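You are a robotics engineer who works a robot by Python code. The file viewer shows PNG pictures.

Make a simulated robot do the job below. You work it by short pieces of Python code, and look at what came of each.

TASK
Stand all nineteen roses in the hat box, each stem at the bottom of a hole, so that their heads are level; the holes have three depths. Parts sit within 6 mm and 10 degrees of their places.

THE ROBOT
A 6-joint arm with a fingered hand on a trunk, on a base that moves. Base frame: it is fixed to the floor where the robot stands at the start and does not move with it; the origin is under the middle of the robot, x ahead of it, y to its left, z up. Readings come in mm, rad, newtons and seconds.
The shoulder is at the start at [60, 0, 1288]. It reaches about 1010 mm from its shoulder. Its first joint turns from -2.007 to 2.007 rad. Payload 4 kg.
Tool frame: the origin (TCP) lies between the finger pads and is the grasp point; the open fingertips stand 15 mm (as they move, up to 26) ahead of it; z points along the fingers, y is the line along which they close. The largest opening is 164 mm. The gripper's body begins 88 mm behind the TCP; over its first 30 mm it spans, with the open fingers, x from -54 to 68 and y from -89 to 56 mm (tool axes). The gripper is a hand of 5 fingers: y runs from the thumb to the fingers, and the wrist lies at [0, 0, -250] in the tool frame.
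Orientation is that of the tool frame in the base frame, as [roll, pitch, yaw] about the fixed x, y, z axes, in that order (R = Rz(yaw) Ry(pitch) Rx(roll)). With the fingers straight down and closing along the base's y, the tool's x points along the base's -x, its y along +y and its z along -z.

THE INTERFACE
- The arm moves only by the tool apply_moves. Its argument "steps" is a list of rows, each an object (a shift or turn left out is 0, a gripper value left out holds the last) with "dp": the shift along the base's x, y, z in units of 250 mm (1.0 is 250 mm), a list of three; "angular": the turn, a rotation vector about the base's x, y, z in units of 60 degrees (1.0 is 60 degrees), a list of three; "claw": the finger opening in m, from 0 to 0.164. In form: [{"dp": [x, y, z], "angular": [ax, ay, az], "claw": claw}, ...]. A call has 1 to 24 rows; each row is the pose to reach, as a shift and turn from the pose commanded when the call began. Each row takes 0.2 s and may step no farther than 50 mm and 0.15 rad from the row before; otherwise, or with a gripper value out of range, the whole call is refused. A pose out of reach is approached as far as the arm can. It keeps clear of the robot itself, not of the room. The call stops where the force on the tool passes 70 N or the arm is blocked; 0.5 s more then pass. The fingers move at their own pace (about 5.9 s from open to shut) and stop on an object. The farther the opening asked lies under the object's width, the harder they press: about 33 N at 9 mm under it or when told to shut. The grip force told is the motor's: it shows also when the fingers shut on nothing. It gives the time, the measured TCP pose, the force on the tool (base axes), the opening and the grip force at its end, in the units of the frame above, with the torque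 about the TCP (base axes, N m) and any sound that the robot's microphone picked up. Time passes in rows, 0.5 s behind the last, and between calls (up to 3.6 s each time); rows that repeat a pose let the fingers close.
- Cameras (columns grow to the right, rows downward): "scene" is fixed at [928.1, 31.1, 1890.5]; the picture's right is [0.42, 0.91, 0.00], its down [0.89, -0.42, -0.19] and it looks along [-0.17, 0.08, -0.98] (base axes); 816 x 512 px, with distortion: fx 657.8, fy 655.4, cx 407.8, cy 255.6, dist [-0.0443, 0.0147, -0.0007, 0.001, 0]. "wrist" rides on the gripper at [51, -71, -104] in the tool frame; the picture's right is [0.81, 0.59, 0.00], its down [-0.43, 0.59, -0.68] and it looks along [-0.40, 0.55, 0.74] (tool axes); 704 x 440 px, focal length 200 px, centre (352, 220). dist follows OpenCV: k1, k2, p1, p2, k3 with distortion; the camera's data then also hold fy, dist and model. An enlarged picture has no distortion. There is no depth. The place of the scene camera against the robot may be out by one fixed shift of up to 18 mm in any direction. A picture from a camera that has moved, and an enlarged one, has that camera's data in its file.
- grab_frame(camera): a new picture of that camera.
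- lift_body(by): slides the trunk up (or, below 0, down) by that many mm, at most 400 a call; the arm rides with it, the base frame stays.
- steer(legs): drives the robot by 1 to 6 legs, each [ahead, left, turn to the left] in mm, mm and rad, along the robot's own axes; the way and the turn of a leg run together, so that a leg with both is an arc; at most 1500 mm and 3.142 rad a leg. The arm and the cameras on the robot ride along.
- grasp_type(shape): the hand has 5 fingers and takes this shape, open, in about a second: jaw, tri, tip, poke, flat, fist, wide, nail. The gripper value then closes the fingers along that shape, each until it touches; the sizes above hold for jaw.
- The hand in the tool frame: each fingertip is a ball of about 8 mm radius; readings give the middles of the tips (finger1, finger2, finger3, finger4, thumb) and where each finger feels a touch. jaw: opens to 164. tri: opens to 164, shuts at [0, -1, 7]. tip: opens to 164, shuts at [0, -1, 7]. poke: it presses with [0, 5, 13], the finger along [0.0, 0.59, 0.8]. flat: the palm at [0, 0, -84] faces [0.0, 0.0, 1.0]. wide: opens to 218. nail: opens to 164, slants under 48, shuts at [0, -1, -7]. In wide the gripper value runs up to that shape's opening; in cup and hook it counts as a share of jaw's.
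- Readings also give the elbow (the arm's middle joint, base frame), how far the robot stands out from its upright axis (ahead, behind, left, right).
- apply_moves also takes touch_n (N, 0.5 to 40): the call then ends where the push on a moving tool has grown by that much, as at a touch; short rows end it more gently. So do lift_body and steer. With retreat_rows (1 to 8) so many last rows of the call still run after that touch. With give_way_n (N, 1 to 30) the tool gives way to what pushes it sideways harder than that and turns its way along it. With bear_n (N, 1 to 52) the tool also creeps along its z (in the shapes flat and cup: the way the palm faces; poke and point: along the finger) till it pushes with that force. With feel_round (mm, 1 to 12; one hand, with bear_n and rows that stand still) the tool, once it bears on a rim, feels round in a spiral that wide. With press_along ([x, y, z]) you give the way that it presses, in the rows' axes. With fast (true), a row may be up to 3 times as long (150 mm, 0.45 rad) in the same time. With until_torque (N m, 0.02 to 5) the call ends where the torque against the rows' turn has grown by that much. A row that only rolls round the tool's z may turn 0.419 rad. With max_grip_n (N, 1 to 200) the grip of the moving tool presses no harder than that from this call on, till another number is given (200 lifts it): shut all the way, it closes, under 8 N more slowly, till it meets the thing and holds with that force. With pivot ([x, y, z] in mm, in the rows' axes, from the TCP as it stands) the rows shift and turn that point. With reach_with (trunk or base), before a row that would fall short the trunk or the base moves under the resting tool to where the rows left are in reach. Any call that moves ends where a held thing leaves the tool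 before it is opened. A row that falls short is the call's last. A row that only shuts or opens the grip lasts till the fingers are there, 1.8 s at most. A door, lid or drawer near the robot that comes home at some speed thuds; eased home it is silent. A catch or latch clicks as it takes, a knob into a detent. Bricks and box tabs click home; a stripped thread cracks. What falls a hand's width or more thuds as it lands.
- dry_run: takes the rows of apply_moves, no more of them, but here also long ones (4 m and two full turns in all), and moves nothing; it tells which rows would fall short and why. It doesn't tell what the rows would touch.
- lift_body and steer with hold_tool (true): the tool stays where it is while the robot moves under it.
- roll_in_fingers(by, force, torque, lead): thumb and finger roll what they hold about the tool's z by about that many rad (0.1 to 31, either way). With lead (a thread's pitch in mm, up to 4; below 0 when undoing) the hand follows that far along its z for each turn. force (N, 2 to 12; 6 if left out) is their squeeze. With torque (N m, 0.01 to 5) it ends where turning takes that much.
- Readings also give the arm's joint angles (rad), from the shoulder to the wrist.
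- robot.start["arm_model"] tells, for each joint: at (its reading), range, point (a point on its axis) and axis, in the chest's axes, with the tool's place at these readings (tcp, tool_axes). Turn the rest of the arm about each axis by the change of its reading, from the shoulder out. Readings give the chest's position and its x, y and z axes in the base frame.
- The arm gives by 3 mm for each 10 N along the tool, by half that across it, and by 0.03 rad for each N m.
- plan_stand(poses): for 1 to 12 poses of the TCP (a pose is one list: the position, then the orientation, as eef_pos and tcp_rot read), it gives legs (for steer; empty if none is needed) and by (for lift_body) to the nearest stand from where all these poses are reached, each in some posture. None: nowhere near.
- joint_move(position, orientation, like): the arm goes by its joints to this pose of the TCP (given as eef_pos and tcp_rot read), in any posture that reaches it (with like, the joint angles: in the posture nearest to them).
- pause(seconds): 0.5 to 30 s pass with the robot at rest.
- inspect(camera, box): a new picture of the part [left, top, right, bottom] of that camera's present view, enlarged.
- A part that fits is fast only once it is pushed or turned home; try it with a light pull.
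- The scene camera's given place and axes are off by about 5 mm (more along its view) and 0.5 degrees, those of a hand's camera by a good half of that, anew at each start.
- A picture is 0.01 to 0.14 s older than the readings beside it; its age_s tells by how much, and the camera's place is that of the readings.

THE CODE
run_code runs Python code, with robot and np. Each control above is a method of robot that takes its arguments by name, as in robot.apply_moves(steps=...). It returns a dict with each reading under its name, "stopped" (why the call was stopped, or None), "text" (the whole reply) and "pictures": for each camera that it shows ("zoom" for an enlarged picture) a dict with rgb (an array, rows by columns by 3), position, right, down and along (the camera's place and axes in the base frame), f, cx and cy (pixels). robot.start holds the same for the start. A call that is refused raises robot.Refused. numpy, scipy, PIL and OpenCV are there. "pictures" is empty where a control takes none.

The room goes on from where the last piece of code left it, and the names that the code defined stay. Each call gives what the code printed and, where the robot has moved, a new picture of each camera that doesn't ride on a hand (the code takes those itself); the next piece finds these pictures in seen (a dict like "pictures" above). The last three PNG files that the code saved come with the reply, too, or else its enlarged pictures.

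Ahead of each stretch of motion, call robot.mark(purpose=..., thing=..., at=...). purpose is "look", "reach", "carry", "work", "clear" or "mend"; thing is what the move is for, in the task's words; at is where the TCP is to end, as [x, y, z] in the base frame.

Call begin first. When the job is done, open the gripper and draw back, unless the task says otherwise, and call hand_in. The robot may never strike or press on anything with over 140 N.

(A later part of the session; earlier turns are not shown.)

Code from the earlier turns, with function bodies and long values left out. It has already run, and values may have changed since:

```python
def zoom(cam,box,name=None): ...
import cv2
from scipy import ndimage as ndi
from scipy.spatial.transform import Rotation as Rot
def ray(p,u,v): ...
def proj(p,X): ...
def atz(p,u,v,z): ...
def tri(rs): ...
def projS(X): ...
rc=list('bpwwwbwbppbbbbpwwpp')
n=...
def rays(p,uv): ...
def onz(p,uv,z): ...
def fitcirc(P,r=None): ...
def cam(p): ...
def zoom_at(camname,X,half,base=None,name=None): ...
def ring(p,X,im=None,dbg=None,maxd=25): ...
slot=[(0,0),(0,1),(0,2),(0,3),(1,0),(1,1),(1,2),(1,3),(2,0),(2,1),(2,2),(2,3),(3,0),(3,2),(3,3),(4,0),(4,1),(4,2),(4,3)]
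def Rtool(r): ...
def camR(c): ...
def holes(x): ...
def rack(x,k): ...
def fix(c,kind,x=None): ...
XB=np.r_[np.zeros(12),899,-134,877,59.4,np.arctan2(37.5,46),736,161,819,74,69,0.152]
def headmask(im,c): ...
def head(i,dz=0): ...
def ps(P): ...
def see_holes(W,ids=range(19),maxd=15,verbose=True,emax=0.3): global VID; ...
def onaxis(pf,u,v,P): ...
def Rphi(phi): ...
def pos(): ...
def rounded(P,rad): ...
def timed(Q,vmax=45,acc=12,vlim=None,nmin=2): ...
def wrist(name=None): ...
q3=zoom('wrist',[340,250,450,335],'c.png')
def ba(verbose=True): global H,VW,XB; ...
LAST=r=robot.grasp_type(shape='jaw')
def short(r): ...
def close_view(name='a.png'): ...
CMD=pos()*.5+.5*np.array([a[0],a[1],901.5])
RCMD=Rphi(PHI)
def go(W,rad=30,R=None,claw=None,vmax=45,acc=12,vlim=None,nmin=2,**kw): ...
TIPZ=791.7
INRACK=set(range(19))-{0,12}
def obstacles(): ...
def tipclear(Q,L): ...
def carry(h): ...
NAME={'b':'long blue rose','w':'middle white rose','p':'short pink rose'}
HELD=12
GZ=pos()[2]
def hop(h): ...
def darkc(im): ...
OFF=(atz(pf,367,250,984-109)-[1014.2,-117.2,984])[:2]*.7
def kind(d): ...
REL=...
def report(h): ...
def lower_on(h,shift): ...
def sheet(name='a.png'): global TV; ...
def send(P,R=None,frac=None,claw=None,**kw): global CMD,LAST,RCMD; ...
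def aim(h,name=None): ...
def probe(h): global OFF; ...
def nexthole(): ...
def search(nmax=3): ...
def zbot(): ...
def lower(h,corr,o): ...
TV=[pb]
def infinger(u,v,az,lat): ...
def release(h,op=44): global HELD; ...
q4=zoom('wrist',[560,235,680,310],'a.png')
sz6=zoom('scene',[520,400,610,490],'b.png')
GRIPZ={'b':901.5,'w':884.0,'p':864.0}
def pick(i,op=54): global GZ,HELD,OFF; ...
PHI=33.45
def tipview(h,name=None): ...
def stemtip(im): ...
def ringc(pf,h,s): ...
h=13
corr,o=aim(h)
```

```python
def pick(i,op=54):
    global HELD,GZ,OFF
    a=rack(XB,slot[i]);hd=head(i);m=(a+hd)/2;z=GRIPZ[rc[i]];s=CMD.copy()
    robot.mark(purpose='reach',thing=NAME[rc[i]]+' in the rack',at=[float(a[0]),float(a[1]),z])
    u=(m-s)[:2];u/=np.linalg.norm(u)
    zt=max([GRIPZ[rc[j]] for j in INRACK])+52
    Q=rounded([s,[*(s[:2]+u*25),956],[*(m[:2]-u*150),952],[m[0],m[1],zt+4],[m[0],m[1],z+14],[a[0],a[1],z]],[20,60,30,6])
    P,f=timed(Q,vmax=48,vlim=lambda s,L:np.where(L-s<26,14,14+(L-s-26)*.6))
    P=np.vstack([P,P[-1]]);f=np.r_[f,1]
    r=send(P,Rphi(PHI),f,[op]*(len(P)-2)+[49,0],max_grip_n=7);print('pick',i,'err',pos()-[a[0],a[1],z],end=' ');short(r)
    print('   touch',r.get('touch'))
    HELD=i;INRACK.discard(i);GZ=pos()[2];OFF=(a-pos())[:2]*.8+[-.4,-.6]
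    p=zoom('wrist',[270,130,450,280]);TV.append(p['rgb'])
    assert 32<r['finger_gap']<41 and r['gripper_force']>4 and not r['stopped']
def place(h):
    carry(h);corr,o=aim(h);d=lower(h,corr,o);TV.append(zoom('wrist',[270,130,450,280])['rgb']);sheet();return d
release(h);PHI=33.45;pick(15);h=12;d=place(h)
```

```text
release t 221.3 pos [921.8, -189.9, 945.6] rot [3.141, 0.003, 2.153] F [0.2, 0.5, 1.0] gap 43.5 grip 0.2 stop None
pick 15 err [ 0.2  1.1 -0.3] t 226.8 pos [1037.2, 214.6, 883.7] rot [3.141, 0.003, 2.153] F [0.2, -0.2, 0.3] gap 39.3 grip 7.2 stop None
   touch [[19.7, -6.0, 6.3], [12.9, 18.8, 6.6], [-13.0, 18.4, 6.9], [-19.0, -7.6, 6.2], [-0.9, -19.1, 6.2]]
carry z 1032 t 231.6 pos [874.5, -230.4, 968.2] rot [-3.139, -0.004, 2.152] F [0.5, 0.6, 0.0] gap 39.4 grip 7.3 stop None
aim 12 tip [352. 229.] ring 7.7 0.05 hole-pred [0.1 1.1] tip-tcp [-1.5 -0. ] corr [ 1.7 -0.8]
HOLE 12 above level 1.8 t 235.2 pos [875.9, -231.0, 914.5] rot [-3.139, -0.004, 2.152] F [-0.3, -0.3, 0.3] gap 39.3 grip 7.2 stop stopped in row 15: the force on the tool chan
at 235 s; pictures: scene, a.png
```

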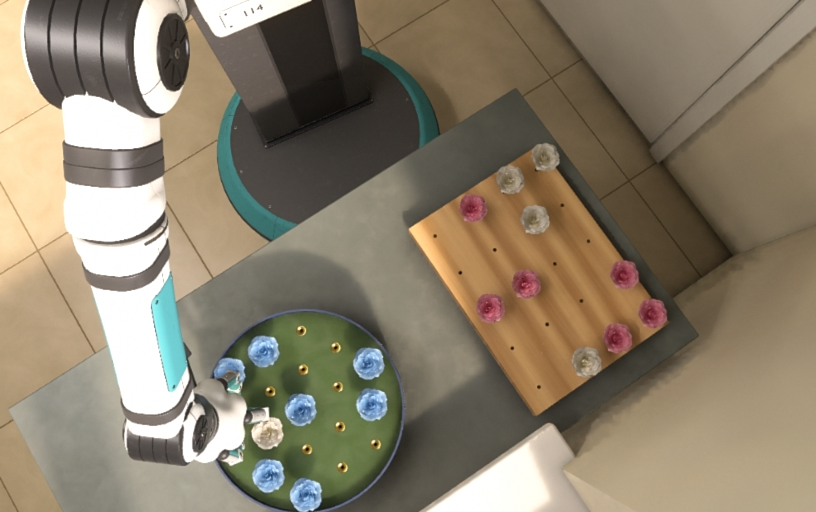

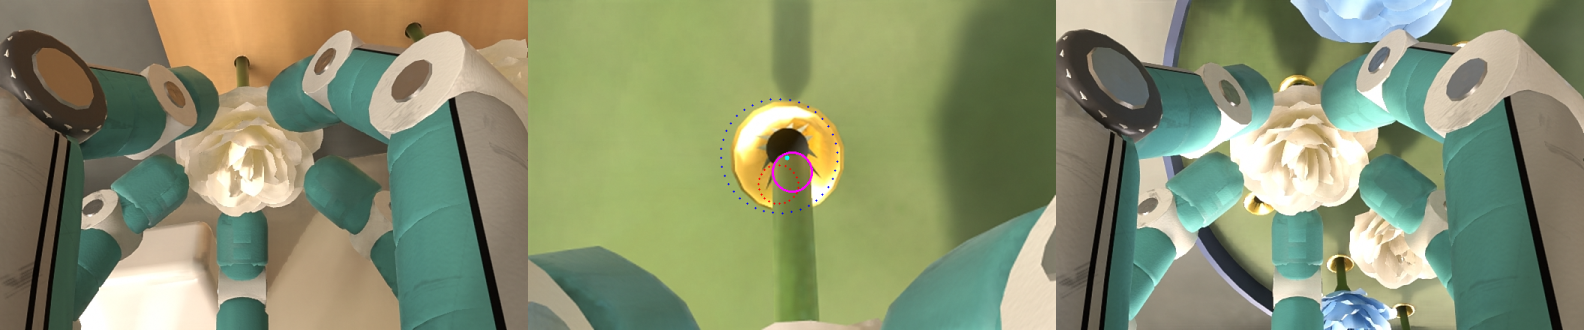

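```python
release(h);PHI=21.45;pick(16);h=10;d=place(h)
```

```text
release t 237.1 pos [875.5, -230.4, 945.9] rot [-3.139, -0.004, 2.152] F [-0.5, -0.5, -0.8] gap 44.0 grip 0.0 stop None
pick 16 err [-1.1 -0.4  0.1] t 242.9 pos [1025.3, 282.5, 884.1] rot [3.139, 0.0, 1.948] F [-0.5, 0.5, -0.6] gap 37.6 grip 5.0 stop None
   touch [[19.9, -5.4, 7.0], [13.2, 17.2, 5.4], [-13.7, 18.6, 6.7], [-21.1, -6.6, 6.4], [-0.1, -19.7, 6.3]]
carry z 1036 t 247.1 pos [958.0, -95.4, 968.1] rot [3.139, 0.0, 1.948] F [0.0, -0.3, 0.5] gap 36.8 grip 5.3 stop None
aim 10 tip [342. 228.] ring 7.7 0.06 hole-pred [-0.8 -0.2] tip-tcp [-1.2 -2.8] corr [0.  1.2]
HOLE 10 above level -0.4 t 250.8 pos [955.5, -95.6, 912.7] rot [3.137, -0.002, 1.948] F [-0.6, 0.8, 1.3] gap 37.9 grip 6.2 stop stopped in row 16: the force on the tool chan
at 251 s; pictures: scene, a.png
```

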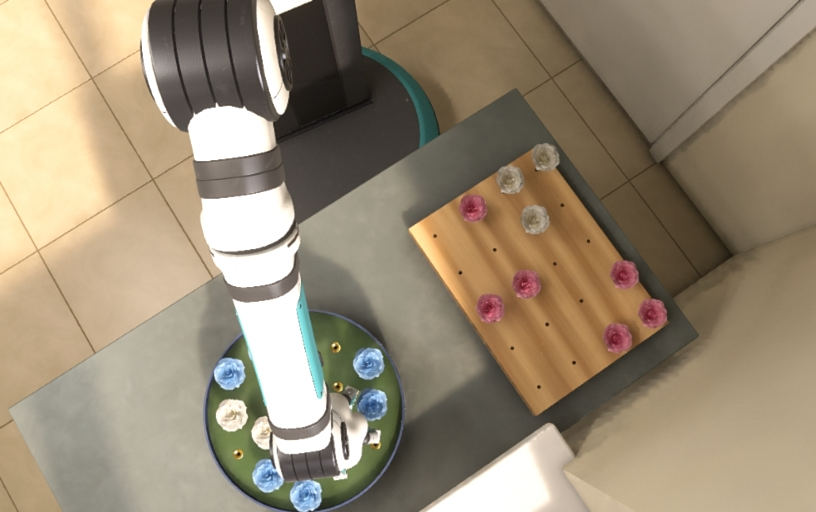

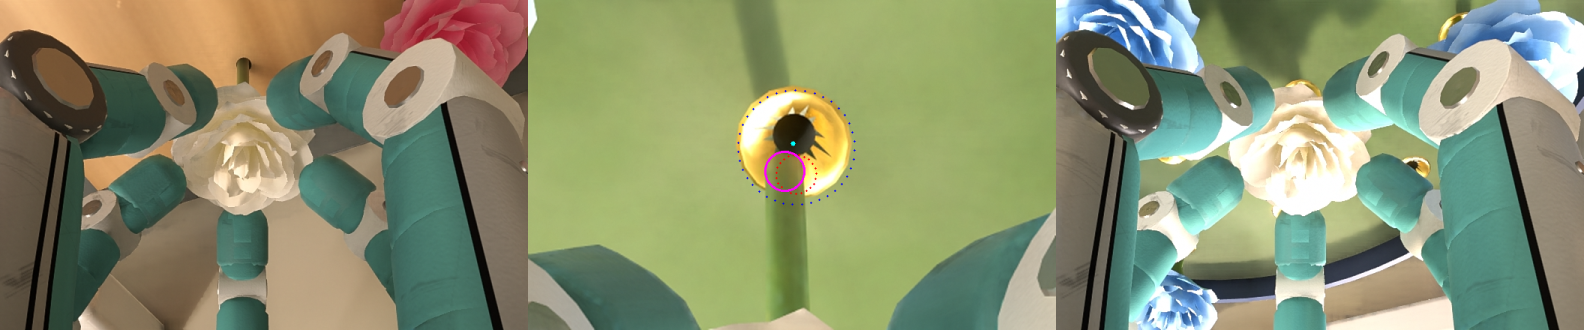

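```python
release(h);PHI=9.45;pick(6);h=15;d=place(h)
```

```text
release t 252.8 pos [957.5, -95.9, 947.4] rot [3.139, 0.002, 1.948] F [0.1, -0.5, -0.9] gap 44.2 grip 0.1 stop None
pick 6 err [ 0.  -0.5 -0.6] t 257.7 pos [793.0, 317.5, 883.4] rot [-3.141, -0.001, 1.734] F [0.0, 0.3, 0.3] gap 36.7 grip 6.7 stop None
   touch [[19.1, -5.9, 7.1], [12.0, 16.5, 6.9], [-12.1, 18.6, 6.7], [-21.6, -7.0, 7.4], [-0.6, -20.9, 6.7]]
carry z 1023 t 262.3 pos [1013.3, -117.9, 968.1] rot [-3.141, -0.003, 1.734] F [0.0, -0.6, -1.3] gap 36.8 grip 7.5 stop None
aim 15 tip [363. 226.] ring 7.7 0.04 hole-pred [-0.2  1.1] tip-tcp [ 0.4 -0.1] corr [-0.   1.1]
HOLE 15 above level -0.5 t 265.9 pos [1013.2, -116.5, 911.9] rot [-3.139, -0.001, 1.734] F [-0.6, -0.8, 1.0] gap 36.9 grip 7.1 stop stopped in row 16: the force on the tool chan
at 266 s; pictures: scene, a.png
```

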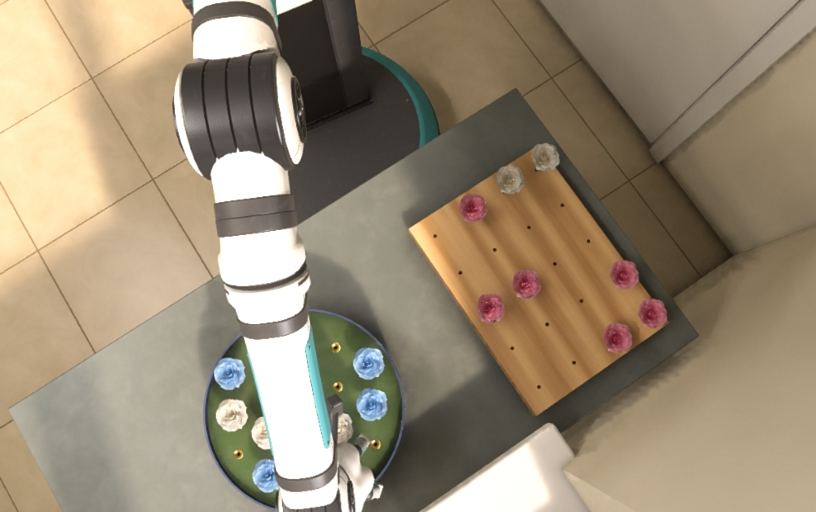

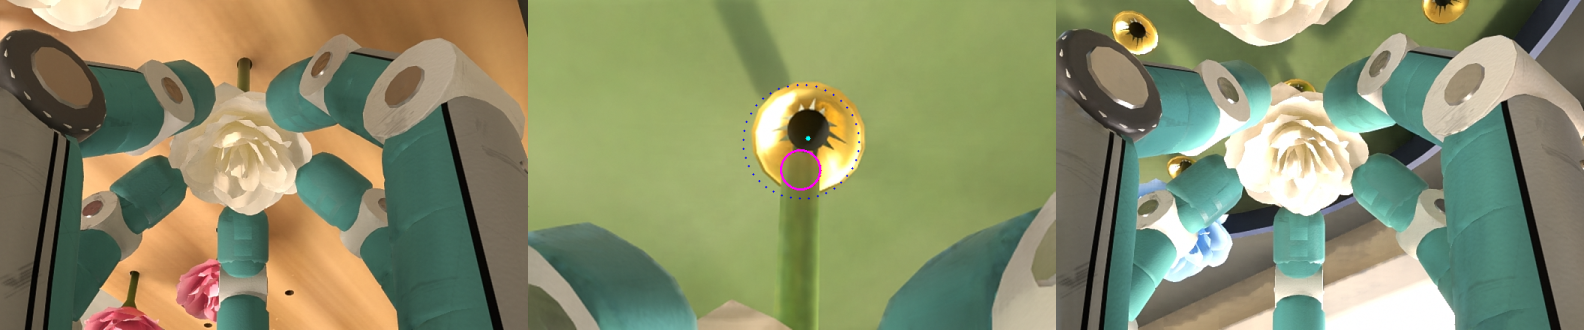

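```python
release(h);PHI=-2.55;pick(3);h=4;d=place(h)
```

```text
release t 268.0 pos [1014.0, -115.4, 946.7] rot [-3.141, -0.003, 1.734] F [0.3, -0.9, 0.0] gap 42.8 grip 0.0 stop None
pick 3 err [-2.4  1.1  0.4] t 273.8 pos [705.7, 377.0, 884.4] rot [3.14, 0.003, 1.526] F [0.7, -0.2, -0.8] gap 39.0 grip 6.4 stop None
   touch [[19.5, -5.2, 5.3], [12.1, 15.8, 6.5], [-12.7, 17.6, 6.3], [-21.6, -7.3, 6.4], [0.0, -21.4, 5.9]]
carry z 1020 t 278.6 pos [853.5, -112.1, 967.3] rot [3.14, 0.001, 1.526] F [0.5, -0.2, -0.3] gap 39.1 grip 7.5 stop None
aim 4 tip [358. 243.] ring 7.7 0.08 hole-pred [ 0.6 -0.3] tip-tcp [ 2.2 -2.4] corr [-0.2  0.4]
HOLE 4 above level -1.9 t 282.5 pos [854.6, -113.7, 911.5] rot [3.14, 0.001, 1.526] F [-0.4, 0.3, 0.6] gap 39.9 grip 7.8 stop stopped in row 16: the force on the tool chan
at 282 s; pictures: scene, a.png
```

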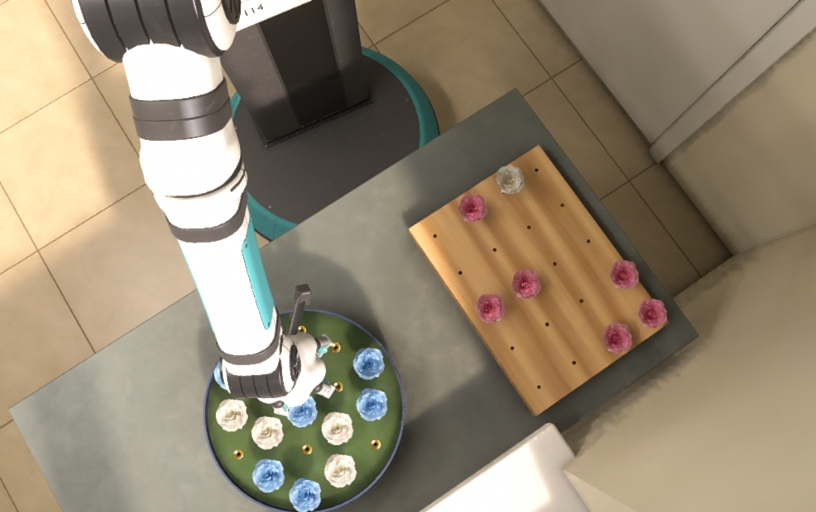

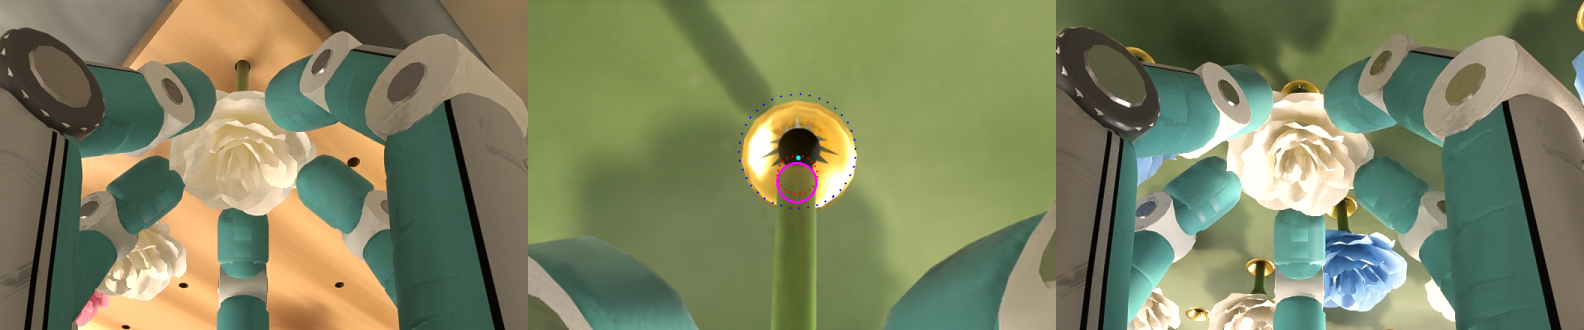

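```python
release(h);PHI=-14.55;pick(2);h=1;d=place(h)
```

```text
release t 284.3 pos [855.0, -114.1, 945.7] rot [3.14, 0.001, 1.526] F [-0.9, 0.6, -0.5] gap 41.7 grip 0.0 stop None
pick 2 err [ 0.6  0.1 -0.3] t 289.8 pos [719.3, 306.7, 883.7] rot [-3.141, 0.005, 1.314] F [-1.1, 0.4, -0.5] gap 41.8 grip 7.2 stop None
   touch [[20.0, -7.4, 4.2], [10.8, 16.2, 5.1], [-13.2, 15.5, 6.6], [-20.7, -6.0, 5.3], [1.1, -21.7, 5.9]]
Traceback (most recent call last):
  File "code54", line 1, in <module>
    release(h);PHI=-14.55;pick(2);h=1;d=place(h)
                          ~~~~^^^
  File "code50", line 14, in pick
    assert 32<r['finger_gap']<41 and r['gripper_force']>4 and not r['stopped']
           ^^^^^^^^^^^^^^^^^^^^^^^^^^^^^^^^^^^^^^^^^^^^^^^^^^^^^^^^^^^^^^^^^^^
AssertionError
at 290 s; pictures: scene, 404_zoom.png
```

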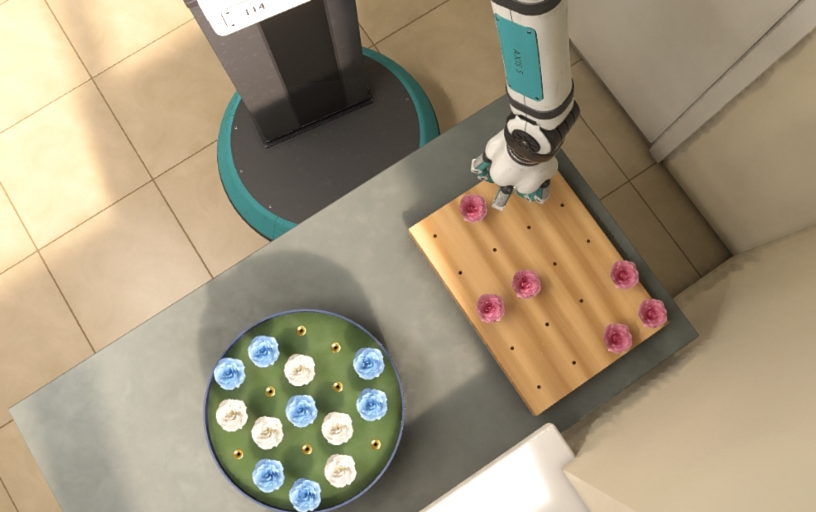

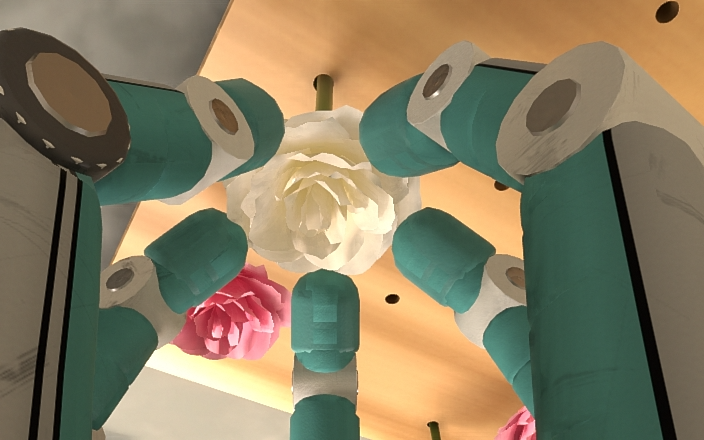

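```python
print(LAST['fingertips']);h=1;d=place(h)
```

```text
[[25.5, -9.1, 4.5], [14.8, 21.0, 4.9], [-15.1, 22.4, 4.8], [-26.7, -7.8, 5.7], [0.0, -27.8, 5.9]]
carry z 992 t 293.4 pos [847.4, -55.7, 967.6] rot [-3.141, 0.003, 1.314] F [-0.1, 0.6, 0.3] gap 41.3 grip 7.2 stop None
aim 1 tip [351. 217.] ring 7.7 0.07 hole-pred [-0.5  0.8] tip-tcp [-2.7  1. ] corr [0. 1.]
HOLE 1 above level 1.1 t 297.0 pos [844.8, -52.9, 913.8] rot [-3.141, 0.003, 1.314] F [1.5, -0.3, 1.6] gap 40.9 grip 7.0 stop stopped in row 16: the force on the tool chan
at 297 s; pictures: scene, a.png
```

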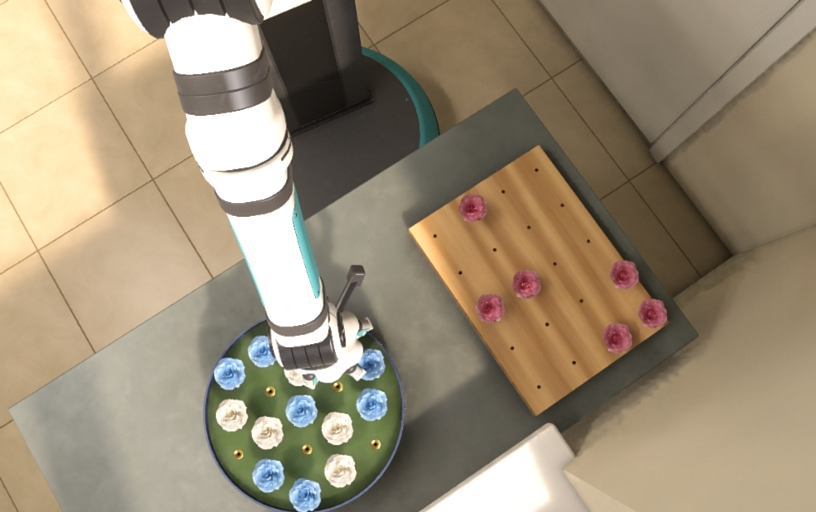

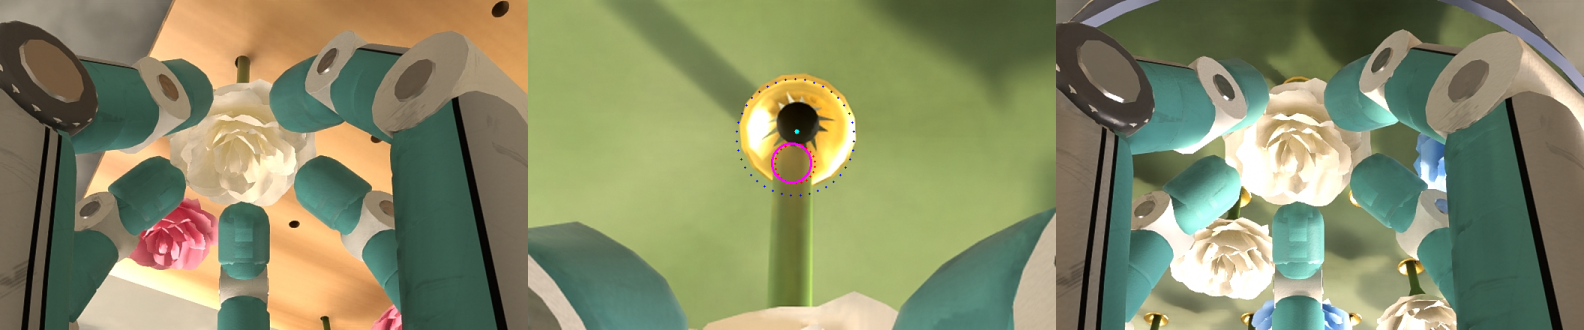

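```python
def reachrows(i):
    a=rack(XB,slot[i]);hd=head(i);m=(a+hd)/2;z=GRIPZ[rc[i]];s=CMD.copy()
    u=(m-s)[:2];u/=np.linalg.norm(u)
    zt=max([GRIPZ[rc[j]] for j in INRACK])+52
    Q=rounded([s,[*(s[:2]+u*25),956],[*(m[:2]-u*130),952],[m[0],m[1],zt+4],[m[0],m[1],z+14],[a[0],a[1],z]],[20,60,30,6])
    P,f=timed(Q,vmax=48,vlim=lambda s,L:np.where(L-s<26,14,14+(L-s-26)*.6))
    return np.vstack([P,P[-1]]),np.r_[f,1]
def pick(i,op=54,**kw):
    global HELD,GZ,OFF
    a=rack(XB,slot[i]);z=GRIPZ[rc[i]]
    robot.mark(purpose='reach',thing=NAME[rc[i]]+' in the rack',at=[float(a[0]),float(a[1]),z])
    P,f=reachrows(i)
    r=send(P,Rphi(PHI),f,[op]*(len(P)-2)+[49,0],max_grip_n=7,**kw);print('pick',i,'err',pos()-[a[0],a[1],z],end=' ');short(r)
    print('   touch',r.get('touch'))
    HELD=i;INRACK.discard(i);GZ=pos()[2];OFF=(a-pos())[:2]*.8+[-.4,-.6]
    p=zoom('wrist',[270,130,450,280]);TV.append(p['rgb'])
    assert 32<r['finger_gap']<43.5 and r['gripper_force']>4 and not r['stopped']
release(h,45);pick(1);h=0;carry(h);corr,o=aim(h);sheet()
```

```text
release t 299.2 pos [845.2, -53.5, 946.5] rot [-3.141, 0.003, 1.314] F [0.3, 0.3, -0.7] gap 45.1 grip 0.0 stop None
pick 1 err [-1.2  1.  -1.7] t 303.8 pos [728.1, 238.3, 862.3] rot [3.141, -0.002, 1.32] F [0.7, 0.2, -0.4] gap 36.9 grip 7.0 stop None
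   touch [[20.2, -7.1, 5.7], [12.5, 18.3, 5.5], [-12.1, 19.3, 5.4], [-18.9, -4.7, 7.3], [1.3, -20.8, 6.2]]
carry z 970 t 307.7 pos [797.7, -92.7, 945.5] rot [3.141, -0.002, 1.32] F [-0.5, -0.7, -0.1] gap 37.2 grip 7.6 stop None
aim 0 tip [361. 182.] ring 7.7 0.1 hole-pred [-0.4 -0.5] tip-tcp [-2.4  3.4] corr [ 3.1 -3.8]
at 308 s; pictures: scene, a.png
```

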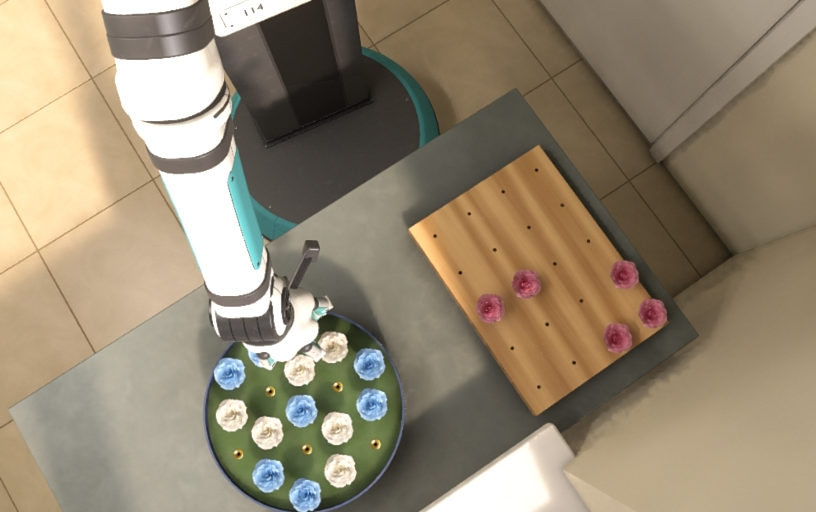

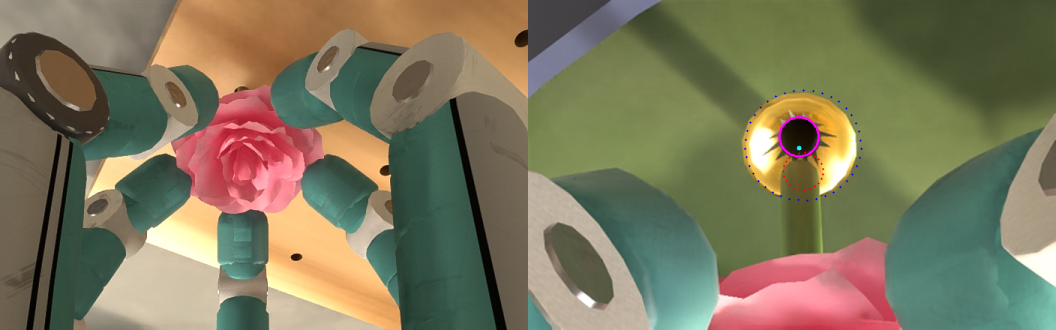

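```python
def stemtip(im):
    g=cv2.GaussianBlur(im.astype(np.float32),(0,0),1.5)
    GX=cv2.Sobel(g,cv2.CV_32F,1,0)/8;GY=cv2.Sobel(g,cv2.CV_32F,0,1)/8;G=np.minimum(np.hypot(GX,GY).sum(2),12)
    V,U=np.mgrid[190:285,305:420];S=np.zeros(V.shape);r=26
    pts=[(r*np.cos(t),-r*np.sin(t),np.cos(t),-np.sin(t)) for t in np.linspace(0,np.pi,21)]+[(s*r,y,s,0) for s in (-1,1) for y in range(4,56,4)]
    for x,y,nx,ny in pts:
        vv,uu=V+int(round(y)),U+int(round(x));S+=np.minimum(np.abs(GX[vv,uu]*nx+GY[vv,uu]*ny).sum(-1),25)/len(pts)
    S-=2*cv2.blur(G,(30,60))[V+15,U]+40*cv2.blur((g.max(2)<48).astype(np.float32),(30,30))[V,U]
    S=cv2.GaussianBlur(S,(0,0),1.2);k=np.unravel_index(S.argmax(),S.shape);return np.array([U[k],V[k]],float)
REL['p']=[32,28,25,22,17,12,7,3,1,-1,-3,-5]
corr,o=aim(h);assert np.linalg.norm(corr)<2
d=lower(h,corr,o);TV.append(zoom('wrist',[270,130,450,280])['rgb']);sheet()
```

```text
aim 0 tip [362. 238.] ring 7.7 0.08 hole-pred [-0.4 -0.5] tip-tcp [ 1.3 -1. ] corr [-0.6  0.6]
HOLE 0 above level 1.7 t 310.5 pos [798.1, -91.2, 913.0] rot [3.141, -0.004, 1.318] F [-0.4, -0.2, 0.8] gap 36.7 grip 7.3 stop stopped in row 11: the force on the tool chan
at 310 s; pictures: scene, a.png
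```

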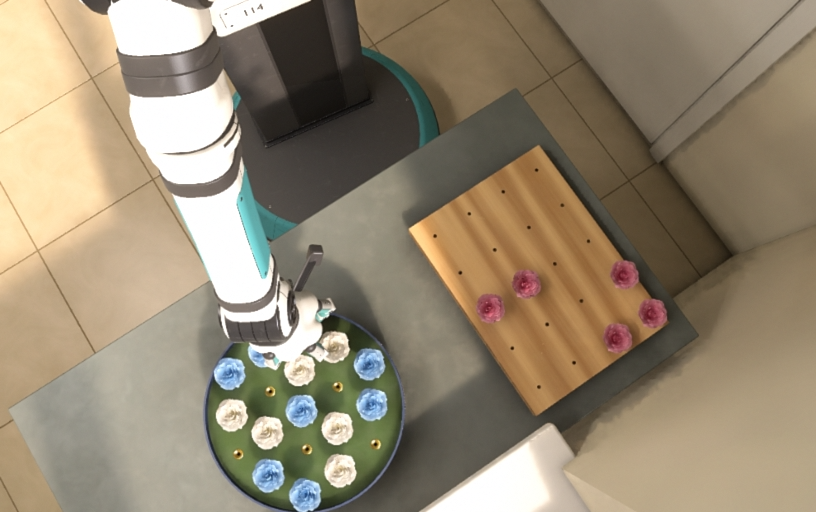

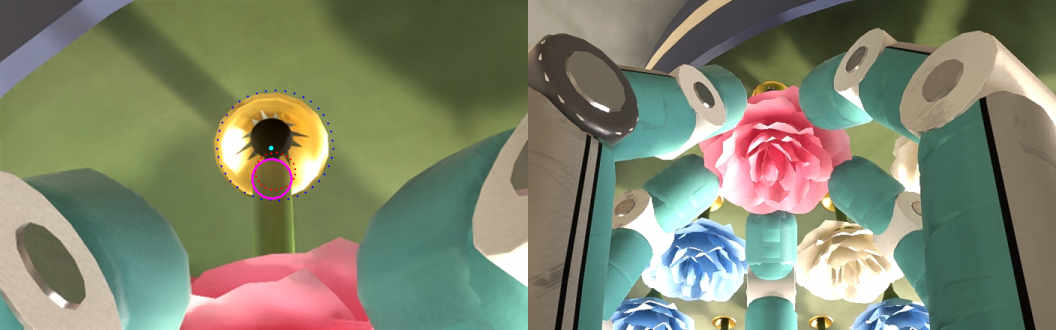

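```python
release(h);PHI=-20.55;GRIPZ['p']=864.5;pick(8);h=8
REL['p']=[32,28,25,22,17,12,8,5,3]
d=place(h)
```

```text
release t 312.5 pos [796.7, -90.8, 945.4] rot [3.141, -0.002, 1.32] F [-0.4, 0.0, 0.1] gap 42.4 grip 0.0 stop None
pick 8 err [ 0.2 -0.1 -2. ] t 317.0 pos [888.7, 190.7, 862.5] rot [3.14, 0.006, 1.21] F [0.3, 0.4, 0.4] gap 36.4 grip 7.2 stop None
   touch [[20.9, -6.9, 6.1], [11.9, 17.6, 7.5], [-11.8, 17.2, 6.9], [-19.3, -6.4, 5.0], [0.9, -20.8, 7.4]]
carry z 1014 t 321.2 pos [866.6, -172.6, 945.5] rot [-3.141, 0.0, 1.21] F [0.3, -0.8, -1.0] gap 36.4 grip 6.8 stop None
aim 8 tip [359. 222.] ring 7.7 0.08 hole-pred [1.6 0.6] tip-tcp [0.7 0.7] corr [-0.8 -0.5]
HOLE 8 above level 4.2 t 323.3 pos [865.7, -171.0, 915.7] rot [-3.139, 0.0, 1.21] F [-0.5, -0.5, 0.0] gap 36.4 grip 6.9 stop None
at 323 s; pictures: scene, a.png
```

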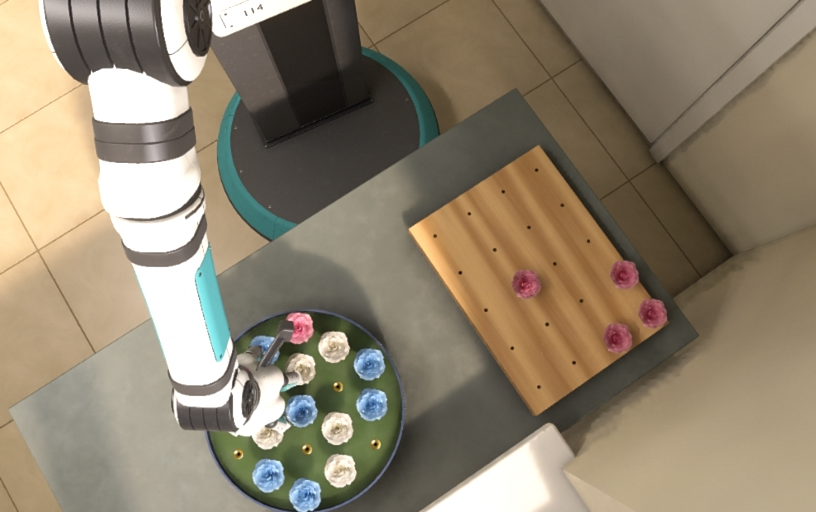

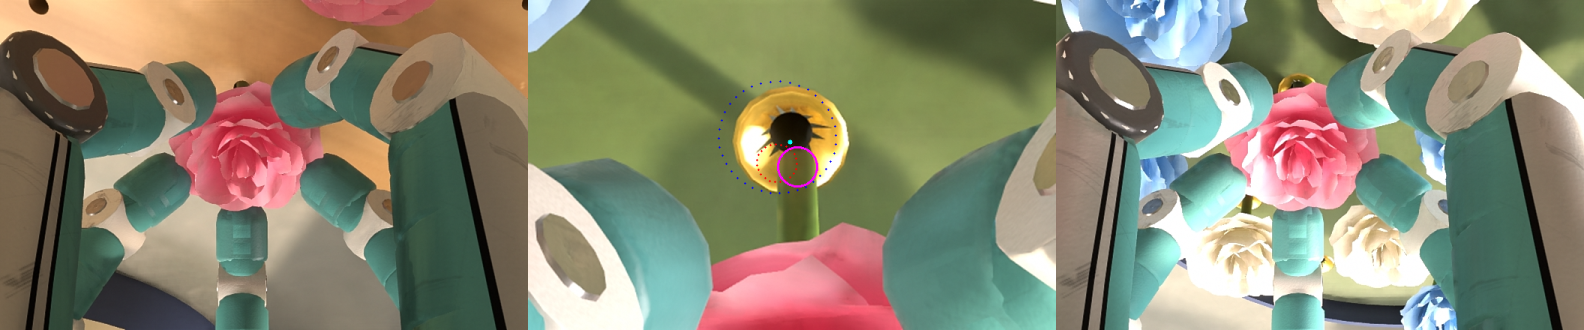

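```python
release(h);TV.append(zoom('wrist',[270,130,450,280])['rgb']);pick(9);sheet();sb=zoom('scene',[190,295,420,512],'b.png')
```

```text
release t 325.6 pos [864.8, -170.2, 945.2] rot [-3.141, 0.0, 1.21] F [0.2, 0.1, 0.1] gap 43.8 grip 0.0 stop None
pick 9 err [-0.8 -1.2  0.3] t 331.0 pos [877.1, 258.9, 864.8] rot [-3.141, 0.002, 1.21] F [0.0, 0.1, 0.0] gap 36.8 grip 6.9 stop None
   touch [[19.3, -5.9, 6.0], [11.6, 18.3, 6.5], [-12.0, 18.4, 6.4], [-19.9, -5.7, 7.3], [0.7, -20.1, 7.4]]
at 331 s; pictures: scene, a.png, b.png
```

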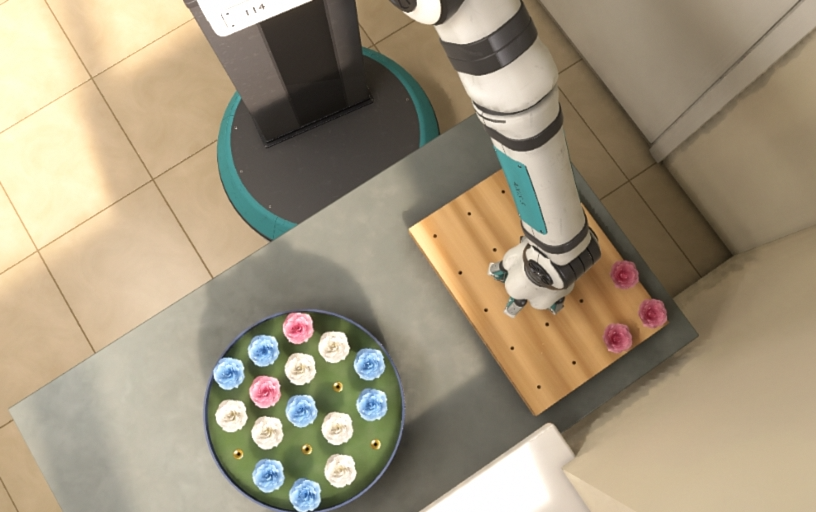

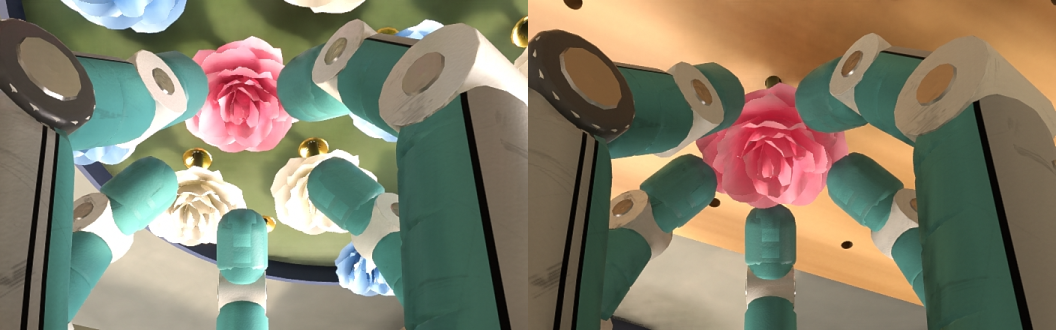

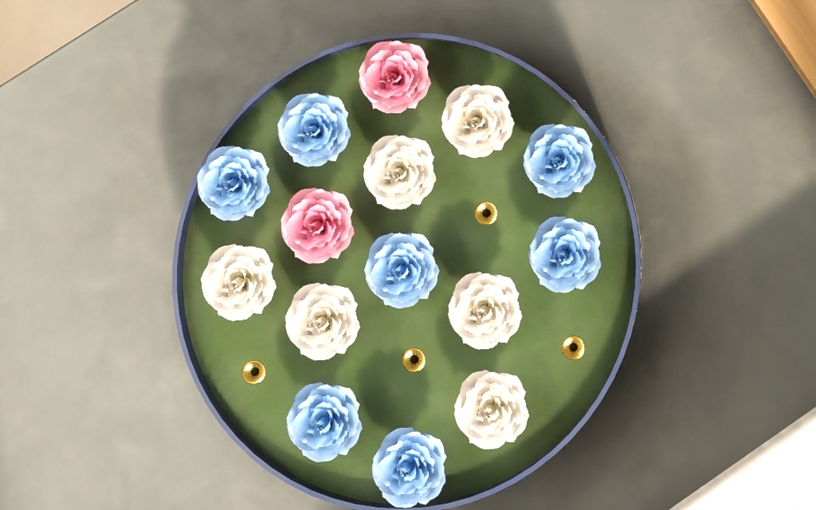

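```python
h=14;REL['p']=[32,28,25,22,17,12,8,5,2.5];d=place(h)
```

```text
carry z 1017 t 334.8 pos [967.5, -159.0, 947.8] rot [-3.139, 0.0, 1.21] F [0.1, 0.0, -0.3] gap 36.8 grip 6.9 stop None
aim 14 tip [364. 211.] ring 7.7 0.08 hole-pred [ 0.3 -0.3] tip-tcp [-0.4  1.4] corr [0.6 1.3]
HOLE 14 above level 2.4 t 337.7 pos [967.4, -155.5, 916.2] rot [-3.139, 0.0, 1.21] F [-0.1, 0.4, 1.0] gap 36.8 grip 6.9 stop None
at 338 s; pictures: scene, a.png
```

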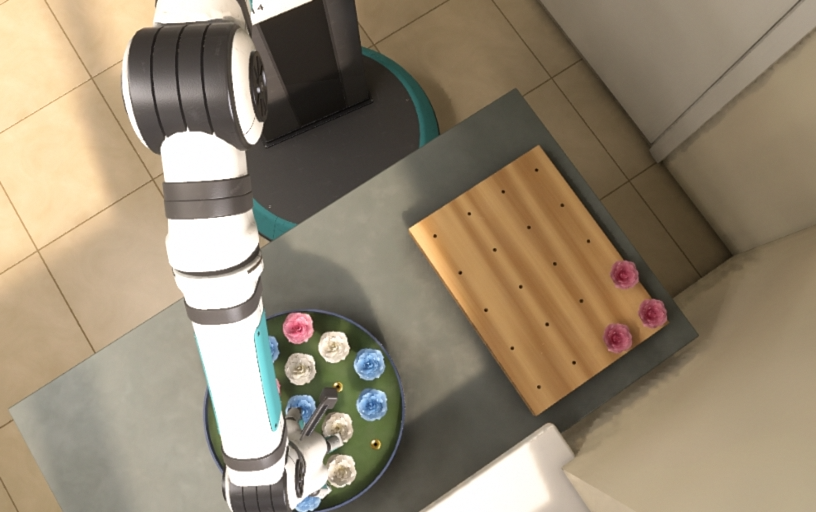

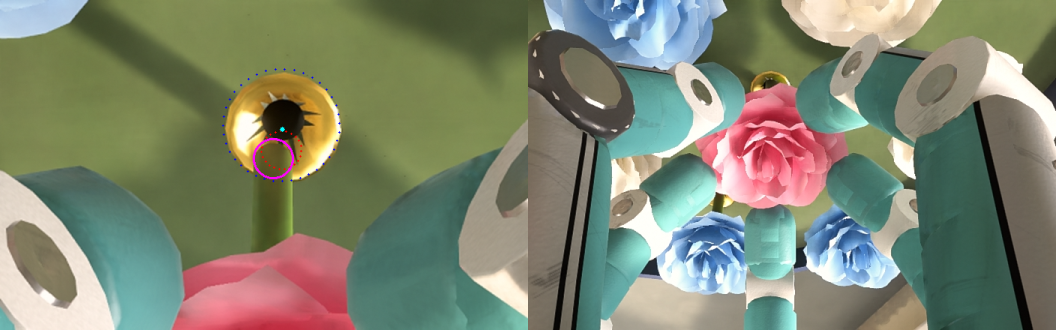

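```python
release(h);pick(14);h=5;d=place(h)
```

```text
release t 339.7 pos [966.3, -154.7, 945.7] rot [-3.141, 0.0, 1.21] F [0.2, -0.2, 0.3] gap 42.9 grip 0.0 stop None
pick 14 err [ 0.1 -0.5 -0.8] t 345.4 pos [931.0, 409.6, 863.7] rot [-3.141, -0.001, 1.216] F [0.4, -0.3, 0.4] gap 39.0 grip 7.0 stop None
   touch [[20.2, -7.6, 6.0], [11.6, 18.3, 5.6], [-12.0, 17.1, 6.1], [-19.2, -5.7, 6.2], [0.7, -21.1, 6.3]]
carry z 1016 t 350.4 pos [903.0, -74.1, 947.4] rot [-3.141, -0.001, 1.216] F [-0.6, -0.6, 0.0] gap 38.8 grip 7.1 stop None
aim 5 tip [336. 230.] ring 7.7 0.08 hole-pred [-1.  -0.7] tip-tcp [-2.3 -2.5] corr [-0.3  0.2]
HOLE 5 above level 3.1 t 352.5 pos [901.7, -76.2, 915.8] rot [-3.141, -0.003, 1.216] F [0.1, 1.2, 0.6] gap 38.8 grip 6.7 stop None
at 353 s; pictures: scene, a.png
```

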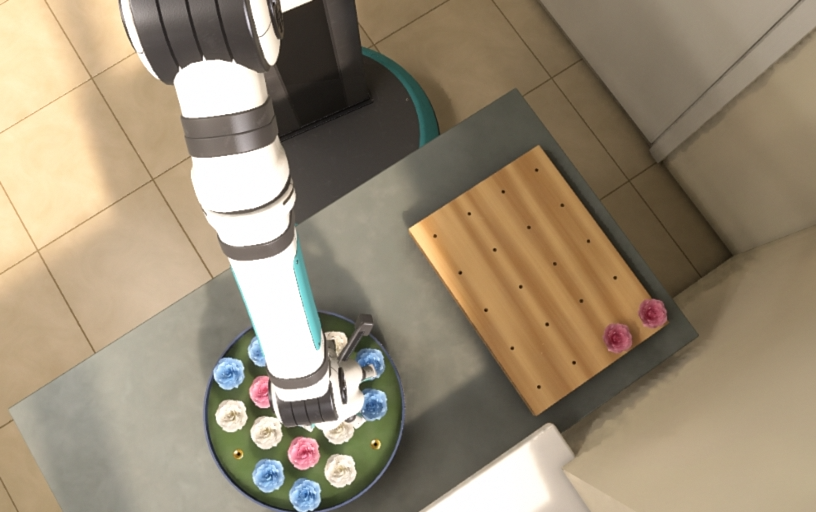

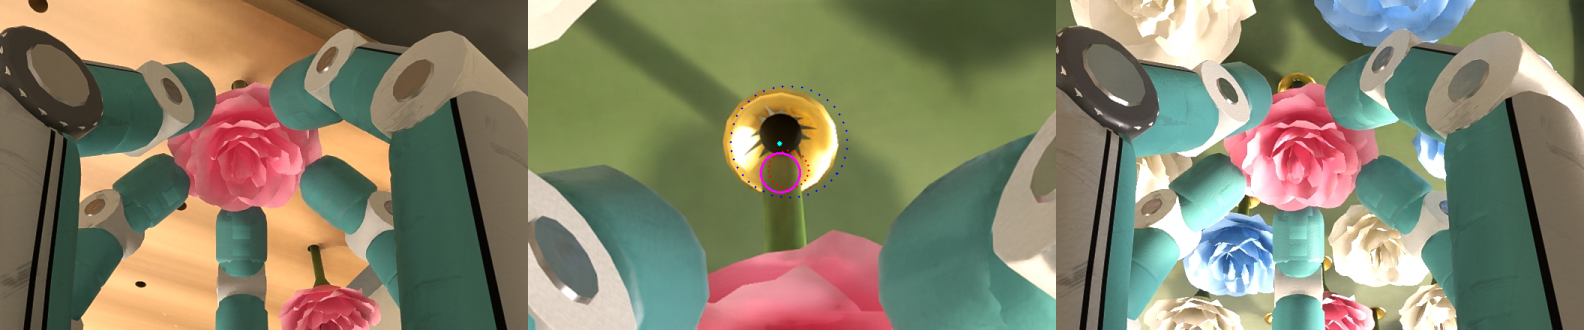

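```python
release(h);PHI=9.45;i=17
a=rack(XB,slot[i]);m=(a+head(i))/2;z=GRIPZ['p'];s=CMD.copy();u=(m-s)[:2];u/=np.linalg.norm(u)
robot.mark(purpose='reach',thing='short pink rose in the rack',at=[float(a[0]),float(a[1]),z])
r=go([[*(s[:2]+u*25),958],[m[0],m[1],958]],rad=20,R=Rphi(PHI),claw=54,vmax=48);short(r)
z0=pos()[2];LAST=r=robot.lift_body(by=-55);short(r);CMD=CMD+[0,0,pos()[2]-z0];CMD+=.3*(pos()-CMD)
P,f=timed(rounded([CMD,[m[0],m[1],z+14],[a[0],a[1],z]],6),vmax=16,acc=10);P=np.vstack([P,P[-1]]);f=np.r_[f,1]
r=send(P,Rphi(PHI),f,[54]*(len(P)-2)+[49,0],max_grip_n=7);print('pick',i,'err',pos()-[a[0],a[1],z],end=' ');short(r);print(r.get('touch'),r['joint angles'])
HELD=i;INRACK.discard(i);GZ=pos()[2];OFF=(a-pos())[:2]*.8+[-.4,-.6]
TV.append(zoom('wrist',[270,130,450,280])['rgb'])
assert 32<r['finger_gap']<43.5 and r['gripper_force']>4 and not r['stopped']
REL['p']=[32,28,25,22,17,12,7,3,1,-1,-3,-5];h=11;d=place(h)
```

```text
release t 354.4 pos [900.8, -75.7, 946.9] rot [-3.141, -0.001, 1.216] F [0.0, 0.7, -0.3] gap 45.2 grip 0.0 stop None
t 358.2 pos [1018.3, 352.7, 959.7] rot [-3.141, -0.002, 1.736] F [-0.4, 0.9, -0.8] gap 55.1 grip 0.0 stop None
t 359.5 pos [1019.1, 352.6, 904.1] rot [-3.141, -0.002, 1.736] F [0.6, -0.3, -0.2] gap 55.0 grip 0.0 stop None
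pick 17 err [ 1.7 -1.2  1.2] t 362.0 pos [1017.5, 351.0, 865.7] rot [-3.139, -0.002, 1.736] F [-0.3, 0.0, -0.1] gap 41.2 grip 6.8 stop None
[[19.0, -7.2, 4.2], [12.0, 17.0, 5.6], [-10.4, 18.4, 5.5], [-19.9, -6.2, 5.4], [0.0, -21.8, 6.2]] [-0.36, 1.351, 0.0, 0.702, 0.003, 1.087, 0.192]
carry z 974 t 365.7 pos [1007.5, -61.2, 951.8] rot [-3.141, -0.002, 1.736] F [-0.7, 0.2, 0.3] gap 40.5 grip 6.7 stop None
aim 11 tip [342. 194.] ring 7.7 0.06 hole-pred [-0.3  0.1] tip-tcp [-4.1  0.3] corr [0.4 2.3]
HOLE 11 above level -0.5 t 368.6 pos [1006.8, -56.8, 914.2] rot [3.141, 0.0, 1.736] F [1.5, 0.4, 1.6] gap 41.1 grip 7.3 stop stopped in row 12: the force on the tool chan
at 369 s; pictures: scene, a.png
```

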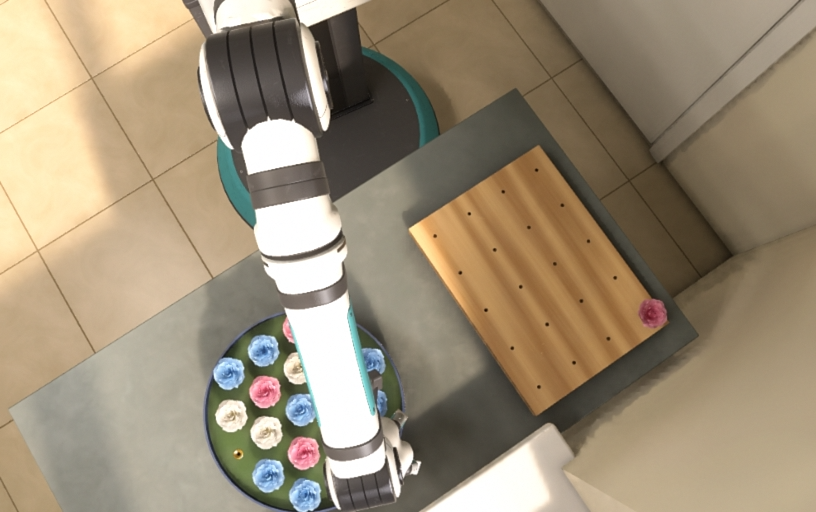

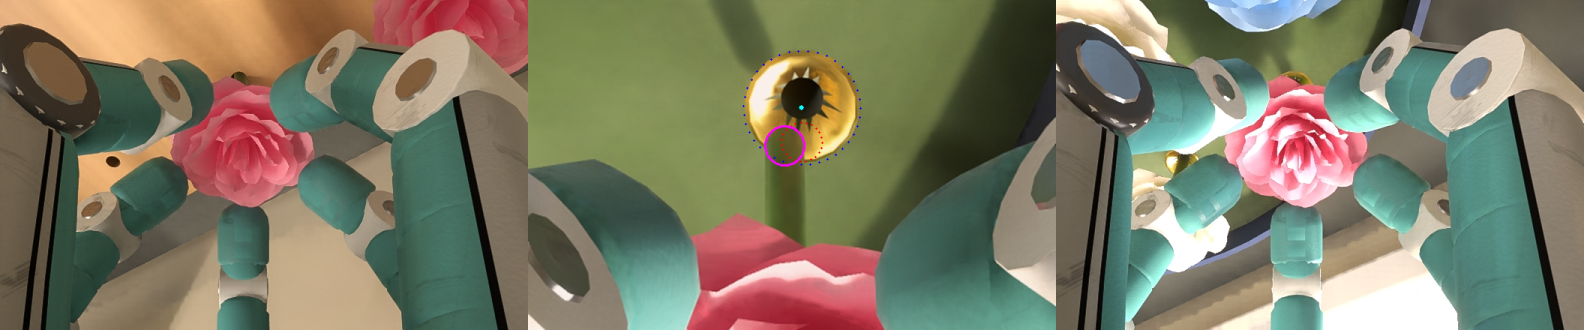

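```python
release(h,45);PHI=21.45;GRIPZ['p']=863.5
a=rack(XB,slot[18])
def dry(Wp):
    rv=Rot.from_matrix(Rphi(PHI)@RCMD.T).as_rotvec()/(np.pi/3)
    return robot.dry_run(steps=[{'dp':[float(x) for x in (np.array(p)-CMD)/250],'angular':[float(x) for x in rv]} for p in Wp])['text']
t=dry([[a[0],a[1],930],[a[0],a[1],862],[a[0],a[1],990],[*H[16][:2],1016],[*H[16][:2],908]]);print(t)
assert t.startswith('every row')
pick(18);print(LAST['joint angles']);sheet()
```

```text
release t 370.1 pos [1004.0, -55.2, 946.6] rot [-3.141, -0.002, 1.736] F [-0.1, 0.7, -0.9] gap 43.9 grip 0.1 stop None
every row is in reach
fingertips at the last pose, as now bent (base frame): [[913.0, -231.0, 902.0], [945.0, -229.0, 902.0], [959.0, -261.0, 902.0], [931.0, -281.0, 902.0], [903.0, -264.0, 902.0]]
pick 18 err [1.7 1.6 0.6] t 375.0 pos [1006.8, 423.1, 864.1] rot [-3.137, 0.004, 1.942] F [-0.5, -0.4, 1.3] gap 38.2 grip 7.1 stop None
   touch [[21.3, -6.1, 7.2], [13.5, 16.9, 5.3], [-13.1, 16.4, 6.5], [-20.2, -5.7, 7.3], [-0.6, -20.1, 5.7]]
[-0.454, 1.482, 0.0, 0.457, -0.003, 1.204, 0.086]
at 375 s; pictures: scene, a.png
```

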